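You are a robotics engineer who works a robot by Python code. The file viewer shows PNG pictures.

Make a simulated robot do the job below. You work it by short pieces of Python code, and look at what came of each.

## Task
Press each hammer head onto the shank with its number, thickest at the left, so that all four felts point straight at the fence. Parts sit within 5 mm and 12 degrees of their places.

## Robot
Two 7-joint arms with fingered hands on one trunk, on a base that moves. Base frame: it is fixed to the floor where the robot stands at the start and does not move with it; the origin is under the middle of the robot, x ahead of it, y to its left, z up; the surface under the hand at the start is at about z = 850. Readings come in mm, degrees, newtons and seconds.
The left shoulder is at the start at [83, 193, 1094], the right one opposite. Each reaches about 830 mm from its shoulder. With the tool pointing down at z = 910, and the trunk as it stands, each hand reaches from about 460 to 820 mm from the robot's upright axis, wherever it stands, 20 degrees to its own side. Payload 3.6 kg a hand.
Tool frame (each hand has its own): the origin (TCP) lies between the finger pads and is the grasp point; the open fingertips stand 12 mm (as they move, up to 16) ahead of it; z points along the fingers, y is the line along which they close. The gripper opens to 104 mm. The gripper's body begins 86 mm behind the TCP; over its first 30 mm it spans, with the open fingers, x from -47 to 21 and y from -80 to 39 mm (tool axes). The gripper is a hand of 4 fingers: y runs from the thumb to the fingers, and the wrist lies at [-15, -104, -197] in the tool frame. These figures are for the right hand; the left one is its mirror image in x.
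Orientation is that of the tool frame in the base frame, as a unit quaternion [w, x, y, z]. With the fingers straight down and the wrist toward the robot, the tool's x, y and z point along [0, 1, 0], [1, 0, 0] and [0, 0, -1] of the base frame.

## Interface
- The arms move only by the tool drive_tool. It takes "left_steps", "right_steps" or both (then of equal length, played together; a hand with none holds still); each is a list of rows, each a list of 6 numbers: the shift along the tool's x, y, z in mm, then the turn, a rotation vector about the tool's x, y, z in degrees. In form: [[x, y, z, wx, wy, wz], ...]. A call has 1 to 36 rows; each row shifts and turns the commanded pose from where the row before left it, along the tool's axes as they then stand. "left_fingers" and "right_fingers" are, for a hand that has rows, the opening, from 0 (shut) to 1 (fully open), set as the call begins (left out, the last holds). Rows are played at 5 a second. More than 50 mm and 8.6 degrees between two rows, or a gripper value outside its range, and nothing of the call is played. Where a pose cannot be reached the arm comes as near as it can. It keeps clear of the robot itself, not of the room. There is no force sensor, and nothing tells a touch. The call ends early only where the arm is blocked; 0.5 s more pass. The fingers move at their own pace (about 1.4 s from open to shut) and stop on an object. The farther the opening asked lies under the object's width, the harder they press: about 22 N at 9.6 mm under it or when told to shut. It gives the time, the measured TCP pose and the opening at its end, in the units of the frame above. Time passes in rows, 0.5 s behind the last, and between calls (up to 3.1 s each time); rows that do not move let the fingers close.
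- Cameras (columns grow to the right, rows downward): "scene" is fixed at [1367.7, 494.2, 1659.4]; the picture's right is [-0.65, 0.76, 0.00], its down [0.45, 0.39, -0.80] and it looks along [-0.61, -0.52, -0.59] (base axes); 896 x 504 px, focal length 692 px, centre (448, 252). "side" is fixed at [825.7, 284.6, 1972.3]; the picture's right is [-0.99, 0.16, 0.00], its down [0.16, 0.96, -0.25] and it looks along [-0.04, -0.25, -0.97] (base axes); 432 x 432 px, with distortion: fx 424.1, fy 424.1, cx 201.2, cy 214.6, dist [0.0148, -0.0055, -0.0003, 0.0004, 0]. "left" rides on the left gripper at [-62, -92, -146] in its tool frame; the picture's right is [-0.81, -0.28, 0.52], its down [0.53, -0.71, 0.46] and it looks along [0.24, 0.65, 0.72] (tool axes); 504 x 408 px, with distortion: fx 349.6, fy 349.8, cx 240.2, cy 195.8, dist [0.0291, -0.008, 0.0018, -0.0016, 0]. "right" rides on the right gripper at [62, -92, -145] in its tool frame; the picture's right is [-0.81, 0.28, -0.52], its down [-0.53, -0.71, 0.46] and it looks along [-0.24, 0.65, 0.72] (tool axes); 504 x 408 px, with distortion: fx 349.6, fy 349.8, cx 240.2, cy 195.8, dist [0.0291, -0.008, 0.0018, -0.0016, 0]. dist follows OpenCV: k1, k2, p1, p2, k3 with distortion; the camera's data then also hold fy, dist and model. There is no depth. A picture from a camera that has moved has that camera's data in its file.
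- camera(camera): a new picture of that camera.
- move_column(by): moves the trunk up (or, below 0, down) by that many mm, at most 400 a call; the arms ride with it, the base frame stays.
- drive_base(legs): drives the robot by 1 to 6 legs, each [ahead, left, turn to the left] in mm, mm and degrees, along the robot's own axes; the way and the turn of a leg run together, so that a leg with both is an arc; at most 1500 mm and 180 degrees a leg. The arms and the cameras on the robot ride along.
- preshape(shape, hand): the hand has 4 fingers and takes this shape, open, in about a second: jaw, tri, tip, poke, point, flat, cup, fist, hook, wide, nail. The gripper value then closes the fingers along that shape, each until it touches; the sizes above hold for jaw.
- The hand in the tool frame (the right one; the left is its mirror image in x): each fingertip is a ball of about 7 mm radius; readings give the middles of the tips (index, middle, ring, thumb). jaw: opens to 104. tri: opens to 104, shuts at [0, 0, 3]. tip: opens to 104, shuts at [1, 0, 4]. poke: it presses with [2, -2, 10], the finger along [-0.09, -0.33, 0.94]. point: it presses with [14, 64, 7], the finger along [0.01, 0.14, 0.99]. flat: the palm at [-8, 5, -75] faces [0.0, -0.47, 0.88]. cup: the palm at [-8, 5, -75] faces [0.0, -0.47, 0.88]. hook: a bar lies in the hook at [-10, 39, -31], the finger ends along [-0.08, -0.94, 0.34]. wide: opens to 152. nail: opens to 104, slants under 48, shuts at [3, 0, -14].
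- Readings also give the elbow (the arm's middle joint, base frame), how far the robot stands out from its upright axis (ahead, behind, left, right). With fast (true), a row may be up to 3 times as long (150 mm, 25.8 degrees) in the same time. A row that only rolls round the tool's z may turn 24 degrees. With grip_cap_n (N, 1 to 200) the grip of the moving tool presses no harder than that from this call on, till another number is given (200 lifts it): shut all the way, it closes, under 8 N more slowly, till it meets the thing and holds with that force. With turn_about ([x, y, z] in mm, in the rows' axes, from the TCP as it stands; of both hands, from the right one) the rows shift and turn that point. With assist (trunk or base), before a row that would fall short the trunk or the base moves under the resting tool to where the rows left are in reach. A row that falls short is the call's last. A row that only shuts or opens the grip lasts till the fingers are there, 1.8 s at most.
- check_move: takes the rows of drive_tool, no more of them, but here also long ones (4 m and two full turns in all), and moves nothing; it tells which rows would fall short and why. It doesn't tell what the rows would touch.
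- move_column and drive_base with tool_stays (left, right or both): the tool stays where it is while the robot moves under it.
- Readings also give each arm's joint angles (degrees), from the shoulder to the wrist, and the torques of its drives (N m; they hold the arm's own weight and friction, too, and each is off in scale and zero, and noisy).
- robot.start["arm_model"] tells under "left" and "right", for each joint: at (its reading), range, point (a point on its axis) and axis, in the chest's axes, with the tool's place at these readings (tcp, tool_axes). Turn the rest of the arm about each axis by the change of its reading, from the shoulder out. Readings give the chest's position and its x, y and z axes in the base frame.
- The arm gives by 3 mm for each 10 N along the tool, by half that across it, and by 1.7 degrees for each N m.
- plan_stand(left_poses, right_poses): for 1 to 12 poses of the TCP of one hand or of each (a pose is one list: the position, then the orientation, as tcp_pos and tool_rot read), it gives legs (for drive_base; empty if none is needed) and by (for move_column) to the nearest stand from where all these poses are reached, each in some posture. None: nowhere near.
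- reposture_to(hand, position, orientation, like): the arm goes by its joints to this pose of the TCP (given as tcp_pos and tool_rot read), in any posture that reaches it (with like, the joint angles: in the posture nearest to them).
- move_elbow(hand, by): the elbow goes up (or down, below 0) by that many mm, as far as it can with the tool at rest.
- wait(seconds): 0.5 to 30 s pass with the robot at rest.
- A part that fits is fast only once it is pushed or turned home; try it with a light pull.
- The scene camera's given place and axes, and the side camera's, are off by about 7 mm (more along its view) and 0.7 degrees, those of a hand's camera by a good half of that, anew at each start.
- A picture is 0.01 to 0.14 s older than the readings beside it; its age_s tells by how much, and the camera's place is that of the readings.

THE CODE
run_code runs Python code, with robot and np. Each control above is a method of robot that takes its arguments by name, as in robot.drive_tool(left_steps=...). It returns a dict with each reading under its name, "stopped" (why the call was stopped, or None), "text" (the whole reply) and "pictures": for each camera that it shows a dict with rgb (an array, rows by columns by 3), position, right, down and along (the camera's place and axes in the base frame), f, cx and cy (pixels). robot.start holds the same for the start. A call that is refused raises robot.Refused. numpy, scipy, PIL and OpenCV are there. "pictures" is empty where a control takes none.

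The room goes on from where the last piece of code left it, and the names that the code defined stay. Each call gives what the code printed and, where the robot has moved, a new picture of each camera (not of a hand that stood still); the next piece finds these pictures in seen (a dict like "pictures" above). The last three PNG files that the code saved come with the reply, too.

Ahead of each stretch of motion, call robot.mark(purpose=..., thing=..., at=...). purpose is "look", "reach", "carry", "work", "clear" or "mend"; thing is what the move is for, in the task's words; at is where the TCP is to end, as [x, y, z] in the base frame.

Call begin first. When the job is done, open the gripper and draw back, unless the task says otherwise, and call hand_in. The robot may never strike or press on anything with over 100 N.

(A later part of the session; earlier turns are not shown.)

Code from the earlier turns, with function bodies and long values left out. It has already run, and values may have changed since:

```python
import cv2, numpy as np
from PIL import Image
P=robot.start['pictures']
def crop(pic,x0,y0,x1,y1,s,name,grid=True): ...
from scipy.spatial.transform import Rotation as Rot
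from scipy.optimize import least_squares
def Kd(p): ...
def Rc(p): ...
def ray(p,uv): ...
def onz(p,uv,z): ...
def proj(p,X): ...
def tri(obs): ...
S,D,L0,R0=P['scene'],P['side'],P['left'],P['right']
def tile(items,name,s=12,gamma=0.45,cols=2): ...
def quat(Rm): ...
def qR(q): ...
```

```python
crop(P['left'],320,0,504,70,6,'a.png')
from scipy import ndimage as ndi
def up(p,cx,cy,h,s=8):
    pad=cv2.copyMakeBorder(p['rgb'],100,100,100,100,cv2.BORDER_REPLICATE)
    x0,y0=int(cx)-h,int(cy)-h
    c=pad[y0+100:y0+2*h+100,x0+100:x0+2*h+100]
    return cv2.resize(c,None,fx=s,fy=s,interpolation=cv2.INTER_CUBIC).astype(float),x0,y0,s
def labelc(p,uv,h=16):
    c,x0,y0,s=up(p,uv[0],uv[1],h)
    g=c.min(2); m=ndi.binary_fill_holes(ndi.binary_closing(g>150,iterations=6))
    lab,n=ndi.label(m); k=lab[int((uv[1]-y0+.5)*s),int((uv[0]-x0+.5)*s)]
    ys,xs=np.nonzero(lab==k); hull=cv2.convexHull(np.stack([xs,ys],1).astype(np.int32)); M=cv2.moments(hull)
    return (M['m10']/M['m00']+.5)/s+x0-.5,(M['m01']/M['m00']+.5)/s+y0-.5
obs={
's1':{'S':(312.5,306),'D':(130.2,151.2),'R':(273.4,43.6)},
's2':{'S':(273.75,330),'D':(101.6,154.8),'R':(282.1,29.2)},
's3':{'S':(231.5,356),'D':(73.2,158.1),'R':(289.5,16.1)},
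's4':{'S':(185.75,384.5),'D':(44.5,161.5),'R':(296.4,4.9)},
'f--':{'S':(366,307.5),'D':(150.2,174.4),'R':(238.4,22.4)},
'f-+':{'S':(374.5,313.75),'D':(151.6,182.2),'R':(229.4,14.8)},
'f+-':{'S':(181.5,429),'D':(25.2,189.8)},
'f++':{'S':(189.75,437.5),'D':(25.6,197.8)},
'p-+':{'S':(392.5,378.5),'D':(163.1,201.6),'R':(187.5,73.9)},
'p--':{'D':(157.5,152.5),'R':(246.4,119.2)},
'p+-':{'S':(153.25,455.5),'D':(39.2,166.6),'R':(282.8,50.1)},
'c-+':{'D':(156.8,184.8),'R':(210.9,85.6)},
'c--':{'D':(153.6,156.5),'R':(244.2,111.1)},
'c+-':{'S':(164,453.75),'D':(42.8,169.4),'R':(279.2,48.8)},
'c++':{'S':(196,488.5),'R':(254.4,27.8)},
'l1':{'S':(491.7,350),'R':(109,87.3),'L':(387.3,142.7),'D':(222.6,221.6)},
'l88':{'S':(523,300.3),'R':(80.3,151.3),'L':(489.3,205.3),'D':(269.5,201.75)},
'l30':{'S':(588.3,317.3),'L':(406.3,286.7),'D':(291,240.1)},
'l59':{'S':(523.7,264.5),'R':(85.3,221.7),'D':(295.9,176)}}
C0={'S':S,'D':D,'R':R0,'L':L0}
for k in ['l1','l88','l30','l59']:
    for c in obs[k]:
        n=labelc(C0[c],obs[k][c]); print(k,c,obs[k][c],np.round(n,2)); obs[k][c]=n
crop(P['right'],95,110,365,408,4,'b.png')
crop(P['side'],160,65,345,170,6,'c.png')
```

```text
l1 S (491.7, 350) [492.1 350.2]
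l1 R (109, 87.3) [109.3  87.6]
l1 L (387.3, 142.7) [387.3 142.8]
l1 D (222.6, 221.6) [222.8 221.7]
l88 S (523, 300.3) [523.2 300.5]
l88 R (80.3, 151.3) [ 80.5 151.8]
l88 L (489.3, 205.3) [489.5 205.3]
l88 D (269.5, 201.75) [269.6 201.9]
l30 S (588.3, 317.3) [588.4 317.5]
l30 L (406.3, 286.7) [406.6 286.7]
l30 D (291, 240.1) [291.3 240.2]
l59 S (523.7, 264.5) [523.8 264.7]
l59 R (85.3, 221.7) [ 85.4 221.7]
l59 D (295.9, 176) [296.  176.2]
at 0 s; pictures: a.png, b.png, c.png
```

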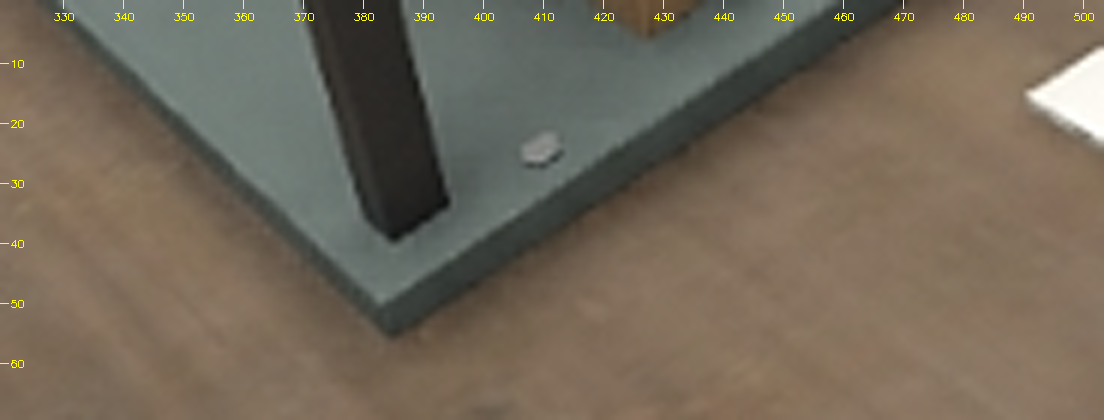

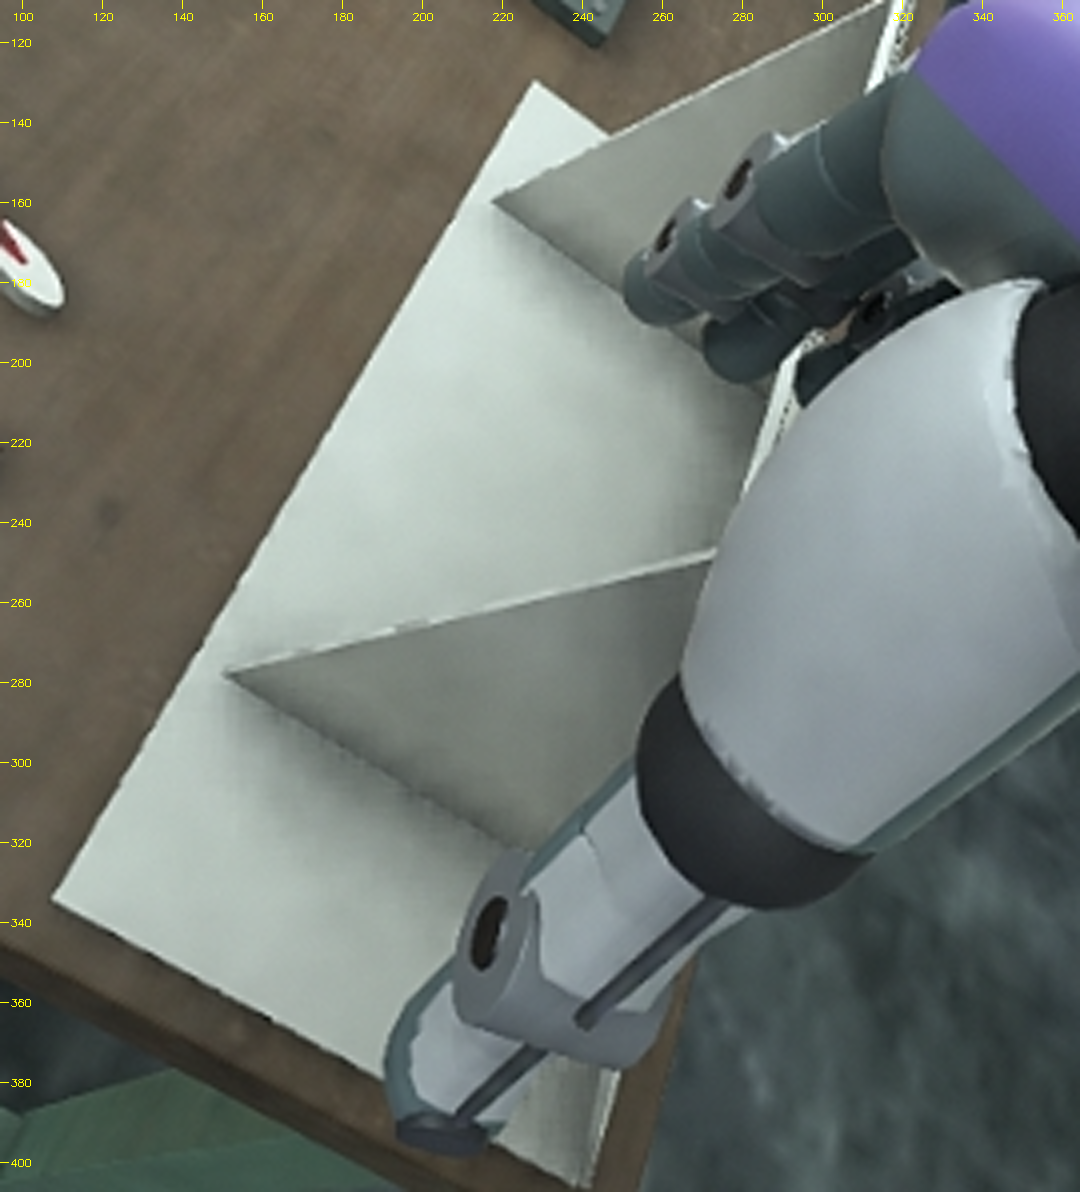

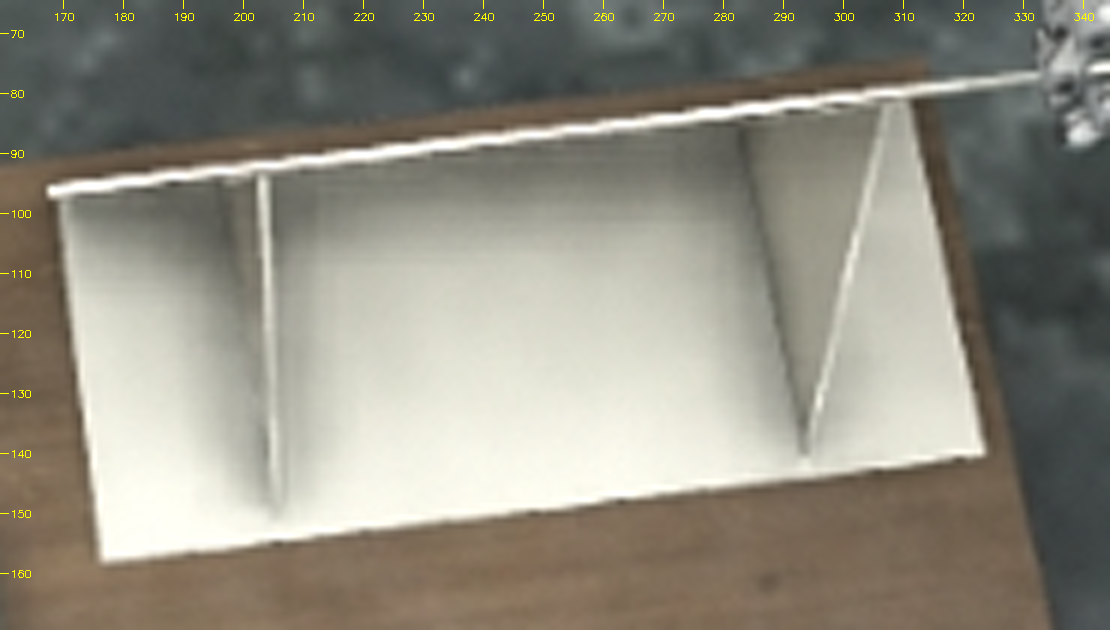

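```python
obs['p-+']['L']=(381/6+319.5,306/6-.5); obs['c-+']['L']=(541/6+319.5,149/6-.5)
obs['e+']={'R':(535/4+94.5,80/4+109.5),'D':(101/6+159.5,561/6+64.5),'L':(1026/6+319.5,95/6-.5)}
obs['e-']={'R':(52/4+94.5,898/4+109.5),'D':(986/6+159.5,453/6+64.5),'S':(977/3+189.5,682/3-.5)}
obs['g-']={'R':(225/4+94.5,675/4+109.5),'D':(805/6+159.5,458/6+64.5),'S':(886/3+189.5,725/3-.5)}
obs['g+']={'R':(493/4+94.5,201/4+109.5),'D':(277/6+159.5,514/6+64.5),'S':(614/3+189.5,910/3-.5)}
obs['et']={'D':(49/6+159.5,191/6+64.5),'S':(426/3+189.5,574/3-.5),'R':(342,39)}
def adj(p,d):
    q=dict(p); Rm=Rc(p); 
    q['position']=np.array(p['position'])+Rm.T@d[:3]
    R2=Rot.from_rotvec(np.radians(d[3:6])).as_matrix()@Rm
    q['right'],q['down'],q['along']=R2
    return q
names=list(obs); cams=list(C0)
X0=np.array([tri([(C0[c],uv) for c,uv in obs[k].items()])[0] for k in names])
sig={'S':[5,5,9,.5,.5,.5],'D':[5,5,9,.5,.5,.5],'R':[2.5,2.5,3,.3,.3,.3],'L':[2.5,2.5,3,.3,.3,.3]}
def res(v):
    d=v[:24].reshape(4,6);X=v[24:].reshape(-1,3);r=[]
    cc={c:adj(C0[c],d[i]) for i,c in enumerate(cams)}
    for k,x in zip(names,X):
        for c,uv in obs[k].items(): r+=list((proj(cc[c],x)-uv)/0.35)
    for i,c in enumerate(cams): r+=list(d[i]/sig[c])
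    Z=dict(zip(names,X))
    for grp in (['s1','s2','s3','s4'],['f--','f-+','f+-','f++'],['p-+','p--','p+-'],['l1','l30','l59','l88'],['e+','e-','g-','g+']):
        z=np.array([Z[g][2] for g in grp]); r+=list((z-z.mean())/0.4)
    return np.array(r)
sol=least_squares(res,np.r_[np.zeros(24),X0.ravel()],loss='soft_l1')
dcal=dict(zip(cams,sol.x[:24].reshape(4,6)))
W=dict(zip(names,sol.x[24:].reshape(-1,3)))
with np.printoptions(precision=2):
    for c in cams: print(c,dcal[c])
CC={c:adj(C0[c],dcal[c]) for c in cams}
for k in names: print(k,W[k],[round(float(np.linalg.norm(proj(CC[c],W[k])-uv)),2) for c,uv in obs[k].items()])
for uv in [(367,315),(313,76),(0,108),(0,362)]: print('table',onz(CC['D'],uv,850))
print(onz(CC['S'],(743,331),850),onz(CC['S'],(612,503),850))
print('shelf',[onz(CC['R'],(87,350),z) for z in (150,250,350)])
```

```text
S [  0.48   1.61 -18.26   0.12  -0.15  -0.47]
D [ 3.87 -4.99  8.5   0.13 -0.3  -0.15]
R [ -0.87  -0.29 -14.72   0.04   0.18   0.15]
L [ 0.93 -1.63  3.73  0.14  0.01  0.06]
s1 [ 919.7 -152.6  994. ] [0.05, 0.16, 0.17]
s2 [ 989.5 -155.2  993.9] [0.09, 0.26, 0.21]
s3 [1059.2 -157.7  994. ] [0.18, 0.06, 0.37]
s4 [1128.6 -160.2  994. ] [0.05, 0.07, 0.18]
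f-- [ 878.7  -80.8 1003.9] [0.14, 0.37, 0.07]
f-+ [ 879.7  -61.8 1003.7] [0.19, 0.43, 0.02]
f+- [1175.9  -91.9 1003.8] [0.03, 0.05]
f++ [1176.7  -72.9 1003.8] [0.17, 0.37]
p-+ [864.7 -50.9 864.8] [0.26, 0.19, 0.14, 0.08]
p-- [ 858.6 -194.7  864.8] [0.26, 0.15]
p+- [1185.1 -205.7  865.1] [0.05, 0.15, 0.51]
c-+ [ 873.9 -100.1  868.7] [0.2, 0.12, 0.14]
c-- [ 871.1 -182.8  868.4] [0.09, 0.07]
c+- [1174.6 -194.4  868. ] [0.12, 0.25, 0.0]
c++ [1177.6 -112.   867.6] [0.14, 0.38]
l1 [715.1  30.8 864.6] [0.08, 0.07, 0.17, 0.07]
l88 [580.8  -2.3 864.8] [0.02, 0.12, 0.05, 0.05]
l30 [545.9 110.1 864.9] [0.21, 0.07, 0.05]
l59 [494.5 -62.4 864.7] [0.21, 0.14, 0.06]
e+ [ 809.7 -172.6  856.3] [0.08, 0.02, 0.05]
e- [ 391.7 -155.9  856.4] [0.1, 0.53, 0.1]
g- [ 474.  -170.9  856.4] [0.1, 0.74, 0.73]
g+ [ 725.6 -181.1  856.3] [0.26, 0.45, 0.21]
et [ 808.6 -215.4 1116.6] [0.41, 0.16, 0.56]
table [394.5 329.7 850. ]
table [ 371.6 -364.   850. ]
table [1287.3 -410.9  850. ]
table [1323.2  287.2  850. ]
[389.9 323.3 850. ] [828.4 318.4 850. ]
shelf [array([ 500.9, -219.1,  150. ]), array([ 482.2, -208.5,  250. ]), array([ 463.5, -198. ,  350. ])]
at 0 s; pictures: none, as the robot has not moved
```

```python
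def toolT(r,h):
    return qR(r[h+'_tool_rot']),np.array(r[h+'_tcp_pos'],float)
def overlay(p,items,name,box=None,s=3,gamma=1.0):
    H,Wd=p['rgb'].shape[:2]
    x0,y0,x1,y1=box or (0,0,Wd,H)
    im=((p['rgb'][y0:y1,x0:x1]/255.)**gamma*255).astype(np.uint8)
    im=cv2.resize(np.ascontiguousarray(im),None,fx=s,fy=s,interpolation=cv2.INTER_CUBIC)
    def px(uv): return (int(round((uv[0]-x0+.5)*s-.5)),int(round((uv[1]-y0+.5)*s-.5)))
    for it in items:
        if it[0]=='ball':
            _,cam,X,rad,col=it; X=np.array(X,float); v=X-cam['position']; v/=np.linalg.norm(v)
            a=np.cross(v,[0.3,0.5,0.8]);a/=np.linalg.norm(a);b=np.cross(v,a)
            t=np.linspace(0,2*np.pi,40); pts=proj(cam,X+rad*(np.outer(np.cos(t),a)+np.outer(np.sin(t),b)))
            cv2.polylines(im,[np.array([px(u) for u in pts])],True,col,1,cv2.LINE_AA)
        else:
            _,cam,Xs,col=it
            cv2.polylines(im,[np.array([px(u) for u in np.atleast_2d(proj(cam,Xs))])],False,col,1,cv2.LINE_AA)
    if name: Image.fromarray(im).save(name)
    return im
for h,c,n in (('right','R','a.png'),('left','L','b.png')):
    Rm,t=toolT(robot.start,h); tips=[t+Rm@np.array(x) for x in robot.start[h+'_fingertips']]
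    overlay(C0[c],[('ball',C0[c],x,7,(255,0,0)) for x in tips]+[('ball',CC[c],x,7,(0,255,0)) for x in tips],n,(150,130,350,408),4)
```

```text
at 0 s; pictures: a.png, b.png
```

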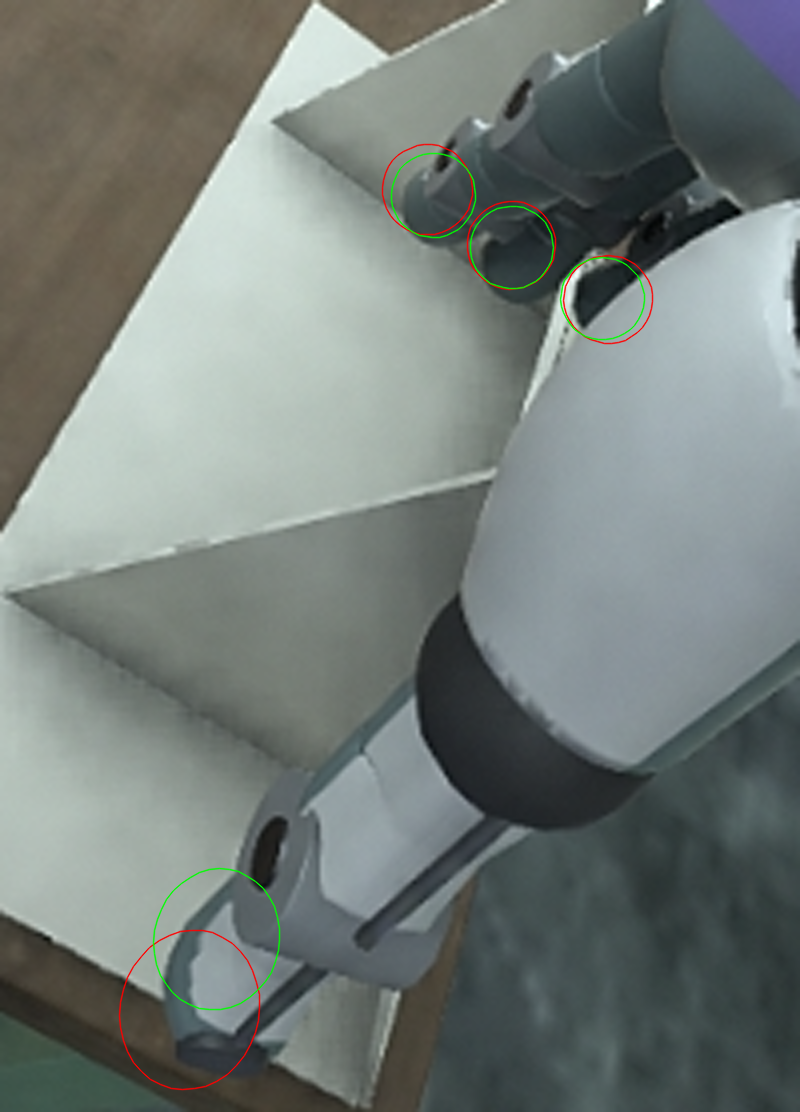

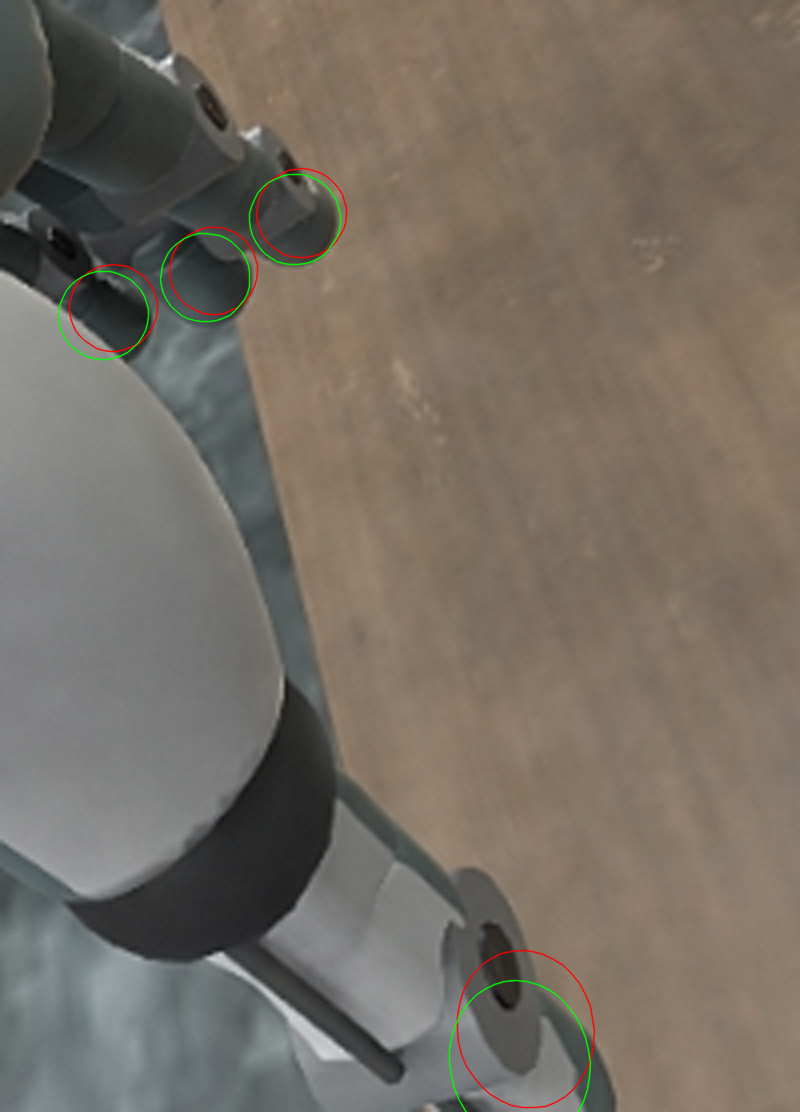

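```python
def rect(cam,O,ex,ey,xr,yr,s=10,gamma=0.7,grid=5):
    xs=np.arange(xr[0],xr[1],1/s); ys=np.arange(yr[1],yr[0],-1/s)
    XX,YY=np.meshgrid(xs,ys)
    pts=O+XX.reshape(-1,1)*ex+YY.reshape(-1,1)*ey
    uv=proj(cam,pts).astype(np.float32).reshape(len(ys),len(xs),2)
    im=cv2.remap(cam['rgb'],uv[...,0],uv[...,1],cv2.INTER_CUBIC)
    im=((im/255.)**gamma*255).astype(np.uint8)
    if grid:
        for x in np.arange(np.ceil(xr[0]/grid)*grid,xr[1],grid):
            X=int((x-xr[0])*s); cv2.line(im,(X,0),(X,6),(0,0,255),1); cv2.putText(im,'%d'%x,(X-8,18),cv2.FONT_HERSHEY_SIMPLEX,0.35,(0,0,255),1)
            for y in np.arange(np.ceil(yr[0]/grid)*grid,yr[1],grid):
                cv2.circle(im,(X,int((yr[1]-y)*s)),1,(0,160,255) if (x and y) else (0,255,0),-1)
        for y in np.arange(np.ceil(yr[0]/grid)*grid,yr[1],grid):
            cv2.putText(im,'%d'%y,(2,int((yr[1]-y)*s)+4),cv2.FONT_HERSHEY_SIMPLEX,0.35,(0,0,255),1)
    return im
Zup=np.array([0,0,1.])
tips0={1:('L',(373.5,193.5)),30:('L',(462.5,350.5)),59:('R',(33.5,251.5)),88:('R',(110,185.5))}
HD={}
ims=[]
for k,(c,uv) in tips0.items():
    lab=W['l%d'%k]; tp=onz(CC[c],uv,lab[2]); f=tp-lab; print(k,np.linalg.norm(f)); f/=np.linalg.norm(f)
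    HD[k]={'lab':lab,'f':f}; h=np.cross(Zup,f); print(k,lab,np.degrees(np.arctan2(f[1],f[0])))
    ims.append(np.hstack([rect(CC[cc],lab,f,h,(-15,75),(-20,20),8) for cc in (c,'S')]))
Image.fromarray(np.vstack(ims)).save('a.png')
```

```text
1 74.50405687656212
1 [715.1  30.8 864.6] 136.89539478710472
30 70.08328208054004
30 [545.9 110.1 864.9] -171.9369972002342
59 66.29046119238862
59 [494.5 -62.4 864.7] 157.56014864871548
88 61.777012926563145
88 [580.8  -2.3 864.8] -111.02535818972743
at 0 s; pictures: a.png
```

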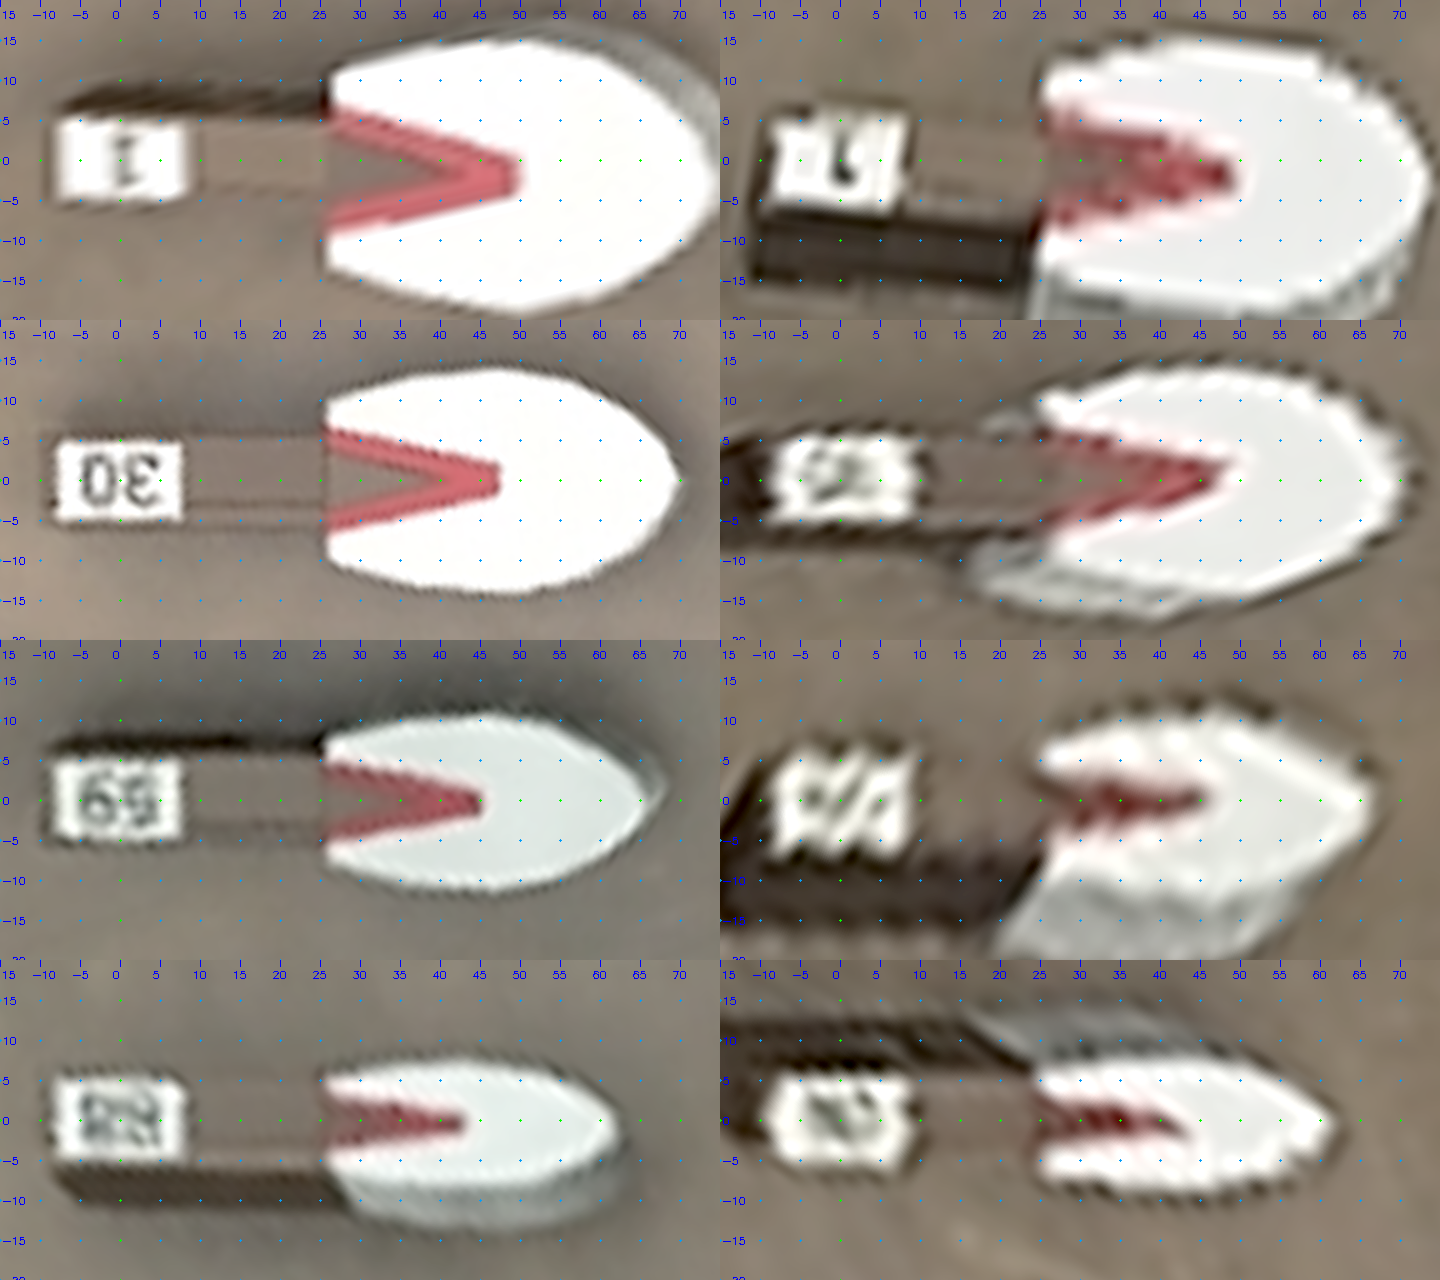

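```python
a=np.radians(136.9-1.9); HD[1]['f']=np.array([np.cos(a),np.sin(a),0])
ims=[]
for k,c in ((1,'R'),(1,'L'),(88,'S'),(59,'R')):
    f=HD[k]['f'];h=np.cross(Zup,f)
    ims.append(rect(CC[c],HD[k]['lab']+6*h,f,Zup,(-15,40),(-18,5),14,gamma=0.4))
Image.fromarray(np.vstack(ims)).save('a.png')
u=W['s4']-W['s1'];u[2]=0;u/=np.linalg.norm(u);F=np.cross(Zup,u);print(u*100,F*100)
def Rhead(f,n): return np.stack([f,np.cross(n,f),n],1)   # columns f,h,n
RM=Rhead(F,-u)
RLh=np.array([[-1,0,0],[0,0,1],[0,1,0.]]).T  # left tool axes in head frame: x=-f,y=n,z=h
RRh=np.array([[-1,0,0],[0,1,0],[0,0,-1.]]).T # right: x=-f,y=h,z=-n
print(np.linalg.det(RLh),np.linalg.det(RRh))
Lp=[list(W['s%d'%i]+[0,0,dz])+quat(RM@RLh) for i in (1,4) for dz in (0,50)]
Rp=[list(HD[k]['lab']+45*HD[k]['f'])+quat(Rhead(HD[k]['f'],Zup)@RRh) for k in HD]
print(robot.plan_stand(left_poses=Lp)['text'])
print(robot.plan_stand(left_poses=Lp,right_poses=Rp)['text'])
for i in range(4):
    print(i,robot.plan_stand(left_poses=[list(W['s%d'%(i+1)]+[0,0,dz])+quat(RM@RLh) for dz in (0,50)],right_poses=[Rp[i]])['text'])
```

```text
[99.9 -3.7  0. ] [ 3.7 99.9 -0. ]
1.0 1.0
legs: [[750.0, -600.0, 0.0]]
by: 0.0
legs: [[900.0, 375.0, 0.0], [0.0, 0.0, -90.0]]
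by: 200.0
0 legs: [[825.0, 375.0, 0.0], [0.0, 0.0, -90.0]]
by: 200.0
1 legs: [[900.0, 375.0, 0.0], [0.0, 0.0, -90.0]]
by: 200.0
2 legs: [[900.0, 375.0, 0.0], [0.0, 0.0, -90.0]]
by: 200.0
3 legs: [[975.0, 450.0, 0.0], [0.0, 0.0, -90.0]]
by: 0.0
at 0 s; pictures: scene, side, a.png
```

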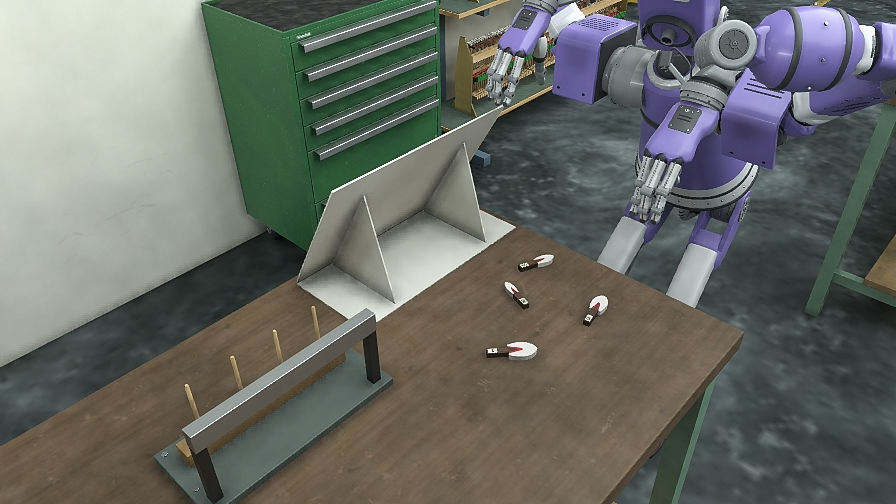

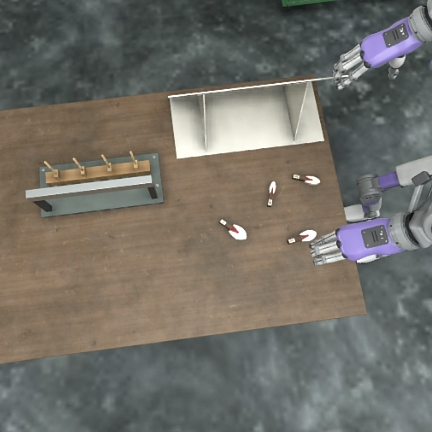

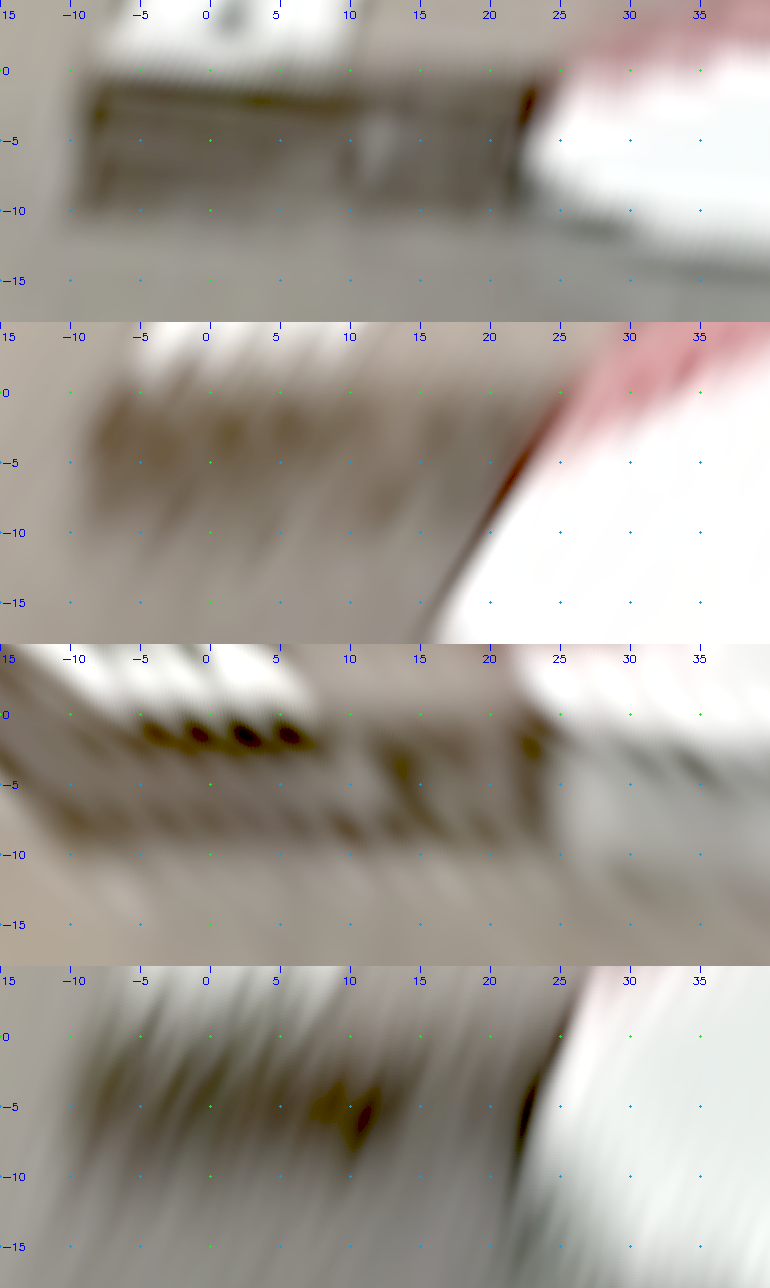

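```python
AM=robot.start['arm_model']
def fk(h,q,full=False):
    m=AM[h]; Rm=np.eye(3); t=np.zeros(3); pts=[];axs=[]
    for i in range(7):
        ax=np.array(m['axis'][i]); p=np.array(m['point'][i])
        pts.append(Rm@p+t); axs.append(Rm@ax)
        Ri=Rot.from_rotvec(ax*np.radians(q[i]-m['at'][i])).as_matrix()
        t=t+Rm@(p-Ri@p); Rm=Rm@Ri
    out=(Rm@np.array(m['tool_axes']).T, Rm@np.array(m['tcp'])+t)
    return out+(np.array(pts),np.array(axs)) if full else out
Rch0=np.array(robot.start['chest axes']).T; pch0=np.array(robot.start['chest position'])-[1.9,2.7,0]
print([ (Rch0@fk(h,AM[h]['at'])[1]+pch0) for h in AM], fk('left',AM['left']['at'])[0].T@Rch0.T)
def chest_at(x,y,hd,dz=0):
    Rz=Rot.from_euler('z',hd,degrees=True).as_matrix(); return Rz@Rch0, Rz@pch0+[x,y,dz]
def ik_step(h,q,Rt,pt,ch,it=30,wc=0.0):
    Rc_,pc=ch; Rt=Rc_.T@Rt; pt=Rc_.T@(pt-pc); q=np.array(q,float); rg=np.array(AM[h]['range'])
    for _ in range(it):
        Rm,t,pts,axs=fk(h,q,True)
        e=np.r_[(pt-t)/300,Rot.from_matrix(Rt@Rm.T).as_rotvec()]
        J=np.vstack([np.cross(axs,t-pts).T/300,axs.T])
        Jp=J.T@np.linalg.inv(J@J.T+1e-4*np.eye(6))
        xx=(q-rg.mean(1))/(rg[:,1]-rg[:,0])*2
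        dq=Jp@e+(np.eye(7)-Jp@J)@(-wc*xx**5)
        dq*=min(1,0.3/max(1e-9,np.abs(dq).max()))
        q=np.clip(q+np.degrees(dq),rg[:,0]+2,rg[:,1]-2)
        if np.linalg.norm(e)<3e-4 and _>2: break
    return q,np.linalg.norm(e[:3])*300,np.degrees(np.linalg.norm(e[3:]))
def follow(h,q,poses,ch,n=8):
    Rm,t=fk(h,q); Rm=ch[0]@Rm; t=ch[0]@t+ch[1]; out=[];trav=0
    for R2,t2 in poses:
        rv=Rot.from_matrix(Rm.T@R2).as_rotvec(); worst=0
        for s in np.linspace(0,1,n+1)[1:]:
            q2,e1,e2=ik_step(h,q,Rm@Rot.from_rotvec(rv*s).as_matrix(),t+(t2-t)*s,ch,wc=0.3); trav+=np.abs(q2-q).sum(); q=q2; worst=max(worst,e1+e2)
        out.append((q.copy(),worst,ch[0]@fk(h,q,True)[2][3]+ch[1])); Rm,t=R2,t2
    return out,trav
ch=chest_at(880,440,-92)
for k in HD:
    o,_=follow('right',AM['right']['at'],[(Rhead(HD[k]['f'],Zup)@RRh,HD[k]['lab']+45*HD[k]['f'])],ch); print(k,*o[0])
for i in (1,4):
    o,_=follow('left',AM['left']['at'],[(RM@RLh,W['s%d'%i])],ch); print('s',i,*o[0])
def Rax(ax,a): return Rot.from_rotvec(np.array(ax)*np.radians(a)).as_matrix()
for psi in (0,-25,-45):
  for phi in (0,25,45):
    RH=Rax(Zup,psi)@Rax(F,phi)@RM; pH=np.array([860,20,1080.])
    o,tr=follow('right',AM['right']['at'],[(Rhead(HD[30]['f'],Zup)@RRh,HD[30]['lab']+45*HD[30]['f']),(RH@RRh,pH+33*RH[:,0])],ch)
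    o2,tl=follow('left',AM['left']['at'],[(RH@RLh,pH),(RM@RLh,W['s2'])],ch)
    print(psi,phi,'R',*o[1],round(tr),'| L',*o2[0][:2],round(tl))
```

```text
[array([ 513.4,  172.4, 1117.8]), array([ 385.6, -164.4, 1150.3])] [[-0.  1. -0.]
 [ 1.  0.  0.]
 [ 0. -0. -1.]]
1 [ -26.1  141.3   49.1  142.  -114.2   90.4  -31.2] 50.12735292354899 [ 496.9  141.7 1210.6]
30 [ -29.6   61.1   63.9  138.7 -107.9   62.4 -166.6] 27.972543479453023 [ 401.1  483.2 1024.3]
59 [   7.9  108.     7.5  115.2 -120.7   47.3 -109. ] 0.06411052816297881 [ 385.1  307.4 1173. ]
88 [ -61.9  111.2   91.6   89.   -60.8   65.1 -170. ] 114.45669271019179 [ 398.   235.8 1083.6]
s 1 [-43.8 145.   84.7  67.3 129.9 -73.2 -55.2] 53.77056608036576 [1213.7   81.4 1154.4]
s 4 [-42.1 136.3  79.9  52.2 134.9 -90.6 -79.5] 0.01678099266644329 [1254.1  107.1 1152.9]
0 0 R [-12.1 121.3  57.9 130.6 -33.3  37.5 -45.4] 0.020863824248477186 [ 424.3  234.  1212.8] 738 | L [-28.4 142.8  88.3 105.7 129.5 -63.9 -22. ] 0.028062004925993676 336
0 25 R [ -6.  134.8  64.4 123.  -42.   58.2 -26.3] 2.736507799987077 [ 474.4  213.2 1272.1] 777 | L [-39.2 128.7  91.1 114.4 139.5 -44.5 -37.6] 0.01862701584060189 421
0 45 R [-10.7 145.   76.  114.7 -48.1  79.5 -15. ] 30.89811809661439 [ 520.4  178.3 1286.2] 864 | L [-57.3 121.8 100.2 118.2 155.8 -34.1 -61. ] 0.013312621036092428 571
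-25 0 R [ -6.  124.1  59.7 142.  -89.3  27.1  32.5] 39.61601085533049 [ 434.   239.8 1237.5] 815 | L [-33.  145.   90.9  94.8 139.8 -76.8 -49.7] 27.048775639003683 350
-25 25 R [ -0.9 138.8  66.2 131.1 -55.2  50.9  14.6] 18.104779431161145 [ 492.3  221.8 1297.5] 858 | L [-46.7 140.1  97.5  95.6 152.4 -69.5 -61.7] 0.015422593111298318 439
-25 45 R [-10.3 145.   78.7 116.8 -50.6  77.5  16.1] 44.215177529442705 [ 520.7  180.5 1288.6] 904 | L [-60.  136.5 103.4  95.6 162.  -66.  -73.5] 12.680443664831639 557
-45 0 R [ -13.2  134.3   75.2  142.  -115.    50.5   81.3] 116.37828586747776 [ 473.1  196.  1254. ] 915 | L [-34.2 145.   90.7  87.1 145.1 -88.2 -68.5] 68.65239061050522 390
-45 25 R [ -6.  144.9  76.6 132.6 -69.2  58.   51.1] 44.64752475782858 [ 520.6  195.1 1301.5] 891 | L [-47.1 145.   96.8  80.6 157.8 -89.2 -75.1] 46.211170505169044 483
-45 45 R [-10.6 145.   80.3 116.1 -52.7  77.4  40. ] 58.93616639229026 [ 520.9  180.2 1288.4] 933 | L [-59.2 145.  103.3  77.1 162.  -90.2 -78.2] 53.946563526438304 564
at 0 s; pictures: none, as the robot has not moved
```

```python
def best_ik(h,Rt,pt,ch,q0,w0=0.0):
    rg=np.array(AM[h]['range']); Rc_,pc=ch; Rt_=Rc_.T@Rt; pt_=Rc_.T@(pt-pc)
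    def r(q):
        Rm,t=fk(h,q); m=np.minimum(q-rg[:,0],rg[:,1]-q)
        return np.r_[(t-pt_),Rot.from_matrix(Rt_@Rm.T).as_rotvec()*300,np.exp(-m/20)*1.5,w0*(q-q0)]
    s=least_squares(r,np.clip(q0,rg[:,0]+1,rg[:,1]-1),bounds=(rg[:,0],rg[:,1]),max_nfev=60)
    m=np.minimum(s.x-rg[:,0],rg[:,1]-s.x)
    return s.x,np.linalg.norm(s.fun[:6]),m.min()
qr0=np.array([0,90,40,100,-90,60,-100.]); ql0=np.array([0,100,60,70,110,-70,-50.])
import time
for dz in (0,100,200):
  for bx,by in ((860,440),):
    ch=chest_at(bx,by,-92,dz); print('dz',dz)
    for k in HD:
        q,e,m=best_ik('right',Rhead(HD[k]['f'],Zup)@RRh,HD[k]['lab']+45*HD[k]['f'],ch,qr0); print('  ',k,q,round(e,1),round(m))
    for i in (1,4):
        q,e,m=best_ik('left',RM@RLh,W['s%d'%i],ch,ql0); print('   s',i,q,round(e,1),round(m))
    for psi,phi in ((0,0),(0,20),(-20,0),(20,0),(20,20)):
        RH=Rax(Zup,psi)@Rax(F,phi)@RM; pH=np.array([860,0,1040.])
        q,e,m=best_ik('right',RH@RRh,pH+33*RH[:,0],ch,np.array([0,110,50,120,-40,40,-40.]));q2,e2,m2=best_ik('left',RH@RLh,pH,ch,ql0)
        print('   H',psi,phi,q,round(e,1),round(m),q2,round(e2,1),round(m2))
```

```text
dz 0
   1 [ -37.4  141.6   61.8  144.  -113.3   99.8  -32.3] 4.6 0
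   30 [ -37.9   64.3   68.1  142.  -110.8   58.5 -159.4] 0.0 2
   59 [  -3.9  102.4   24.2  117.7 -123.4   55.7 -109.8] 0.0 26
   88 [  -8.2  146.2   -4.6   98.3 -156.5  -41.4 -116. ] 0.0 1
   s 1 [-46.6 147.   89.9  69.5 126.  -75.4 -54.8] 6.0 0
   s 4 [-41.6 136.1  78.3  48.8 135.9 -92.7 -82.7] 0.0 11
   H 0 0 [-28.4 124.2  67.4 128.4 -45.7  34.6 -39.5] 0.0 16 [-33.1 139.6  86.1 106.5 126.5 -62.3 -26.6] 0.0 7
   H 0 20 [-28.9 132.6  80.2 123.7 -58.3  57.3 -18.4] 0.0 14 [-39.4 128.7  85.8 111.6 138.2 -47.1 -42.2] 0.0 18
   H -20 0 [-28.  125.4  70.9 141.5 -96.7  29.9  26.3] 0.0 3 [-36.7 144.5  88.6  97.3 135.3 -73.  -49.5] 0.0 3
   H 20 0 [-33.8 129.8  70.2 112.1 -27.8  55.4 -70.3] 0.0 17 [-29.5 137.   84.4 114.8 112.7 -56.7   1.8] 0.0 10
   H 20 20 [-32.  135.4  79.9 112.  -46.6  67.5 -48.8] 0.0 12 [-27.2 124.8  74.7 124.8 113.9 -31.6  -5.8] 0.0 19
dz 100
   1 [ -53.9  144.5   53.5  138.3 -133.1   98.6  -26.9] 0.0 2
   30 [ -38.7   67.8   44.9  135.4 -132.5   41.8 -151.6] 0.0 9
   59 [ -28.4  107.7   29.4  112.3 -141.3   44.5  -91.9] 0.0 23
   88 [ -25.6  142.7    2.3   93.1 -151.5  -34.6 -126.7] 0.0 4
   s 1 [-55.4 147.   86.3  70.4 123.7 -66.8 -59.9] 0.2 0
   s 4 [-49.  134.2  71.6  53.3 139.4 -81.1 -89.4] 0.0 13
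   H 0 0 [-37.2 127.2  56.  128.4 -51.3  21.9 -49.1] 0.0 16 [-40.2 138.3  77.3 112.4 117.6 -50.2 -28.1] 0.0 9
   H 0 20 [-37.6 132.9  70.2 128.  -73.7  45.8 -16.5] 0.0 14 [-44.3 128.5  73.3 114.5 138.2 -35.4 -54.5] 0.0 18
   H -20 0 [ -37.1  129.6   55.6  141.4   41.   -22.4 -128.6] 0.0 3 [-43.9 142.8  80.6 103.2 128.9 -61.7 -53.6] 0.0 4
   H 20 0 [-41.4 132.1  60.5 112.1 -29.1  45.6 -82.4] 0.0 15 [-37.8 136.   75.9 120.9  97.9 -45.7   6.1] 0.0 11
   H 20 20 [-39.8 135.3  71.1 115.9 -55.9  55.8 -51.9] 0.0 12 [-33.7 126.1  61.7 127.9  95.9 -17.7  -0.6] 0.0 16
dz 200
   1 [ -66.   147.    47.1  126.1 -146.3   90.9  -25.1] 9.6 0
   30 [ -14.5   65.4    9.2  122.3 -147.7   33.4 -149.4] 0.0 16
   59 [ -52.9  116.4   36.6  100.7 -159.6   37.5  -70.8] 0.0 4
   88 [ -46.3  141.3   12.7   81.2 -148.4  -32.3 -134.3] 0.0 6
   s 1 [-66.  147.   85.9  69.5 119.9 -58.6 -65.6] 7.3 0
   s 4 [-58.2 137.7  65.7  48.  145.7 -73.1 -99.4] 0.0 8
   H 0 0 [-48.2 133.7  47.4 121.4 -36.1  10.7 -76.2] 0.0 13 [-47.9 140.3  67.8 111.9 109.3 -38.4 -30.5] 0.0 7
   H 0 20 [-47.  136.6  59.8 125.2 -89.7  34.4 -13.7] 0.0 10 [-53.1 131.7  65.  111.  142.8 -26.4 -71. ] 0.0 13
   H -20 0 [ -50.7  135.8   46.9  133.6   -1.2  -21.6 -100.5] 0.0 10 [-51.1 144.3  71.7 102.7 124.2 -50.9 -59.7] 0.0 3
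   H 20 0 [-50.9 137.6  52.7 105.7 -24.4  38.  -98.3] 0.0 9 [-46.3 138.3  65.9 120.4  80.9 -34.9  11.9] 0.0 9
   H 20 20 [-48.2 138.5  61.9 113.4 -63.3  44.2 -56.4] 0.0 9 [-43.5 131.1  51.7 124.1  46.1  -6.1  37.3] 0.0 16
at 0 s; pictures: none, as the robot has not moved
```

```python
rng=np.random.default_rng(0)
def multi(h,Rt,pt,ch,n=10):
    rg=np.array(AM[h]['range']); out=[]
    for i in range(n):
        q0=rg[:,0]+(rg[:,1]-rg[:,0])*(0.15+0.7*rng.random(7))
        q,e,m=best_ik(h,Rt,pt,ch,q0)
        if e<1 and not any(np.abs(q-o[0]).max()<15 for o in out): out.append((q,m,ch[0]@fk(h,q,True)[2][3]+ch[1]))
    return sorted(out,key=lambda o:-o[1])
for dz in (100,):
    ch=chest_at(860,440,-92,dz)
    for k in HD:
        print(k)
        for o in multi('right',Rhead(HD[k]['f'],Zup)@RRh,HD[k]['lab']+45*HD[k]['f'],ch)[:3]: print('   ',o[0],round(o[1]),o[2])
    RH=RM; pH=np.array([860,0,1040.])
    print('H right')
    for o in multi('right',RH@RRh,pH+33*RH[:,0],ch)[:3]: print('   ',o[0],round(o[1]),o[2])
    print('H left')
    for o in multi('left',RH@RLh,pH,ch)[:3]: print('   ',o[0],round(o[1]),o[2])
    for i in (1,4):
        print('s',i)
        for o in multi('left',RM@RLh,W['s%d'%i],ch)[:3]: print('   ',o[0],round(o[1]),o[2])
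```

```text
1
    [ 124.7   36.3 -125.   138.3 -133.7   99.7  -28. ] 6 [ 488.2  105.7 1186. ]
    [  25.3   -9.7  -17.4  138.3  -43.4 -104.3   34.7] 6 [724.3 377.1 887.7]
    [  25.4   -9.2  -17.6  138.3  136.8  104.7 -144.9] 6 [721.9 376.6 887.2]
30
    [  1.9 128.7 -33.  135.4 143.3  31.1 -34.2] 9 [ 405.8  259.2 1338.7]
    [ -6.8  45.   32.2 135.4  52.3 -65.2   4.4] 9 [ 435.4  488.8 1017.8]
    [ 61.  105.2 -70.3 135.4  23.3 -25.8  67. ] 9 [ 355.4  393.7 1248.2]
59
    [ 75.9  78.9 -62.8 112.3  39.4 -57.   68.5] 32 [ 359.5  308.4 1141.4]
    [ 42.5  67.7 -19.8 112.3  36.7 -66.5  54.7] 32 [ 376.5  327.4 1073.5]
    [-25.3 109.6  24.8 112.3  38.2 -43.   90.8] 32 [ 369.4  263.  1233.2]
88
    [ 73.6  63.8 -48.2  93.1 100.5 -63.9 -56.8] 51 [ 388.7  258.  1088. ]
    [100.1  68.6 -84.5  93.1 113.8 -51.9 -61.1] 50 [ 378.7  244.5 1142.6]
    [ 63.6  57.9 -31.6  93.1  92.9 -72.  -55.8] 43 [ 402.9  262.4 1053.7]
H right
    [120.7  57.7 -97.9 128.4 109.7 -34.5 145.8] 16 [ 408.2  183.6 1183. ]
    [101.3  57.1 -75.7 128.4 101.6 -45.2 150.5] 16 [ 410.1  192.2 1130.3]
    [ 67.2  40.5 -33.4 128.4  88.1 -74.5 153.3] 16 [ 466.8  212.9 1003.9]
H left
    [117.1  41.3 -74.8 112.4 102.8 -67.3 -20.8] 32 [1223.6   93.5 1176.5]
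    [128.8  42.5 -89.2 112.4 -70.2  58.3 156.3] 16 [1228.4   97.5 1220.4]
    [-40.2 138.3  77.3 112.4 117.6 -50.2 -28.1] 9 [1225.5  102.8 1261.3]
s 1
    [120.9  33.  -87.   70.3 -61.5  69.7 121.9] 45 [1183.4   69.9 1186.3]
    [113.3  31.8 -73.1  70.3 108.2 -76.1 -55.2] 39 [1179.    70.3 1156.1]
    [148.5 -23.  142.   70.3  82.7  83.8  53.9] 0 [ 932.9   80.7 1300.7]
s 4
    [122.9  46.7 -90.7  53.3 -52.7  85.6  94.8] 29 [1246.7  110.  1194.2]
    [113.8  45.7 -70.7  53.3 114.  -91.6 -81.6] 23 [1243.5  109.1 1166.3]
    [138.2   0.6 125.5  53.3  81.2  99.3  44.4] 16 [1064.4   46.3 1260.2]
at 0 s; pictures: none, as the robot has not moved
```

```python
qR0={1:[110,40,-90,130,50,-90,130],30:[40,60,-20,130,50,-60,20],59:[75,70,-60,110,40,-57,68],88:[73,63,-48,93,100,-64,-57]}
qL0=np.array([115,35,-75,70,108,-76,-55.])
t0=time.time()
for dz in (0,100):
  for bx,by,hd in ((900,460,-92),(950,470,-105),(900,490,-110),(960,490,-115),(1000,480,-115),(900,520,-125),(980,500,-130)):
    ch=chest_at(bx,by,hd,dz); s=''
    for k in HD:
        q,e,m=best_ik('right',Rhead(HD[k]['f'],Zup)@RRh,HD[k]['lab']+45*HD[k]['f'],ch,np.array(qR0[k],float)); s+=' %d:m%d e%d q4=%d q6=%d ez%d|'%(k,m,e,q[3],q[5],(ch[0]@fk('right',q,True)[2][3]+ch[1])[2])
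    for i in (1,4):
        q,e,m=best_ik('left',RM@RLh,W['s%d'%i],ch,qL0); s+=' s%d:m%d e%d q4=%d q6=%d|'%(i,m,e,q[3],q[5])
    print(dz,bx,by,hd,s)
print(time.time()-t0)
```

```text
0 900 460 -92  1:m0 e0 q4=143 q6=-98 ez1152| 30:m11 e0 q4=132 q6=-68 ez992| 59:m35 e0 q4=108 q6=-63 ez1072| 88:m39 e0 q4=87 q6=-75 ez1036| s1:m33 e0 q4=56 q6=-81| s4:m20 e0 q4=44 q6=-94|
0 950 470 -105  1:m11 e0 q4=132 q6=-92 ez1142| 30:m26 e0 q4=117 q6=-53 ez1062| 59:m48 e0 q4=89 q6=-66 ez1031| 88:m33 e0 q4=63 q6=-81 ez1043| s1:m36 e0 q4=67 q6=-78| s4:m24 e0 q4=62 q6=-90|
0 900 490 -110  1:m21 e0 q4=122 q6=-90 ez1159| 30:m24 e0 q4=119 q6=-66 ez1005| 59:m45 e0 q4=87 q6=-69 ez1032| 88:m38 e0 q4=58 q6=-76 ez1052| s1:m33 e0 q4=68 q6=-81| s4:m19 e0 q4=51 q6=-95|
0 960 490 -115  1:m24 e0 q4=119 q6=-87 ez1140| 30:m37 e0 q4=106 q6=-65 ez1009| 59:m50 e0 q4=72 q6=-64 ez1035| 88:m27 e0 q4=29 q6=-84 ez1070| s1:m35 e0 q4=71 q6=-79| s4:m23 e0 q4=63 q6=-91|
0 1000 480 -115  1:m22 e0 q4=121 q6=-86 ez1126| 30:m42 e0 q4=101 q6=-66 ez1002| 59:m52 e0 q4=66 q6=-62 ez1033| 88:m9 e3 q4=11 q6=-94 ez1077| s1:m37 e0 q4=72 q6=-77| s4:m26 e0 q4=71 q6=-88|
0 900 520 -125  1:m27 e0 q4=102 q6=-86 ez1137| 30:m42 e0 q4=101 q6=-67 ez1001| 59:m38 e0 q4=58 q6=-61 ez1050| 88:m9 e22 q4=11 q6=-84 ez1078| s1:m29 e0 q4=70 q6=-85| s4:m12 e0 q4=44 q6=-102|
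0 980 500 -130  1:m31 e0 q4=103 q6=-83 ez1121| 30:m49 e0 q4=87 q6=-65 ez1009| 59:m30 e0 q4=35 q6=-53 ez1066| 88:m9 e49 q4=11 q6=-86 ez1079| s1:m34 e0 q4=79 q6=-80| s4:m19 e0 q4=68 q6=-95|
100 900 460 -92  1:m7 e0 q4=136 q6=-98 ez1168| 30:m17 e0 q4=126 q6=-57 ez1052| 59:m40 e0 q4=103 q6=-53 ez1131| 88:m49 e0 q4=82 q6=-65 ez1103| s1:m41 e0 q4=60 q6=-73| s4:m28 e0 q4=49 q6=-86|
100 950 470 -105  1:m17 e0 q4=126 q6=-91 ez1162| 30:m31 e0 q4=112 q6=-49 ez1092| 59:m58 e0 q4=84 q6=-56 ez1086| 88:m38 e0 q4=56 q6=-76 ez1090| s1:m44 e0 q4=71 q6=-70| s4:m33 e0 q4=66 q6=-81|
100 900 490 -110  1:m24 e0 q4=117 q6=-90 ez1174| 30:m29 e0 q4=114 q6=-56 ez1058| 59:m56 e0 q4=82 q6=-58 ez1086| 88:m44 e0 q4=51 q6=-70 ez1105| s1:m41 e0 q4=71 q6=-73| s4:m28 e0 q4=55 q6=-86|
100 960 490 -115  1:m28 e0 q4=114 q6=-86 ez1157| 30:m42 e0 q4=101 q6=-57 ez1053| 59:m59 e0 q4=66 q6=-52 ez1092| 88:m9 e4 q4=11 q6=-82 ez1126| s1:m44 e0 q4=74 q6=-70| s4:m33 e0 q4=67 q6=-81|
100 1000 480 -115  1:m28 e0 q4=115 q6=-84 ez1148| 30:m48 e0 q4=95 q6=-57 ez1056| 59:m58 e0 q4=60 q6=-52 ez1087| 88:m9 e13 q4=11 q6=-84 ez1127| s1:m46 e0 q4=75 q6=-68| s4:m36 e0 q4=74 q6=-78|
100 900 520 -125  1:m27 e0 q4=96 q6=-86 ez1145| 30:m47 e0 q4=96 q6=-59 ez1045| 59:m35 e0 q4=50 q6=-50 ez1106| 88:m9 e33 q4=11 q6=-74 ez1129| s1:m40 e0 q4=73 q6=-74| s4:m24 e0 q4=49 q6=-90|
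100 980 500 -130  1:m33 e0 q4=98 q6=-81 ez1134| 30:m57 e0 q4=82 q6=-57 ez1055| 59:m12 e0 q4=14 q6=-41 ez1124| 88:m9 e59 q4=11 q6=-77 ez1132| s1:m45 e0 q4=82 q6=-69| s4:m36 e0 q4=72 q6=-77|
6.2566587924957275
at 0 s; pictures: none, as the robot has not moved
```

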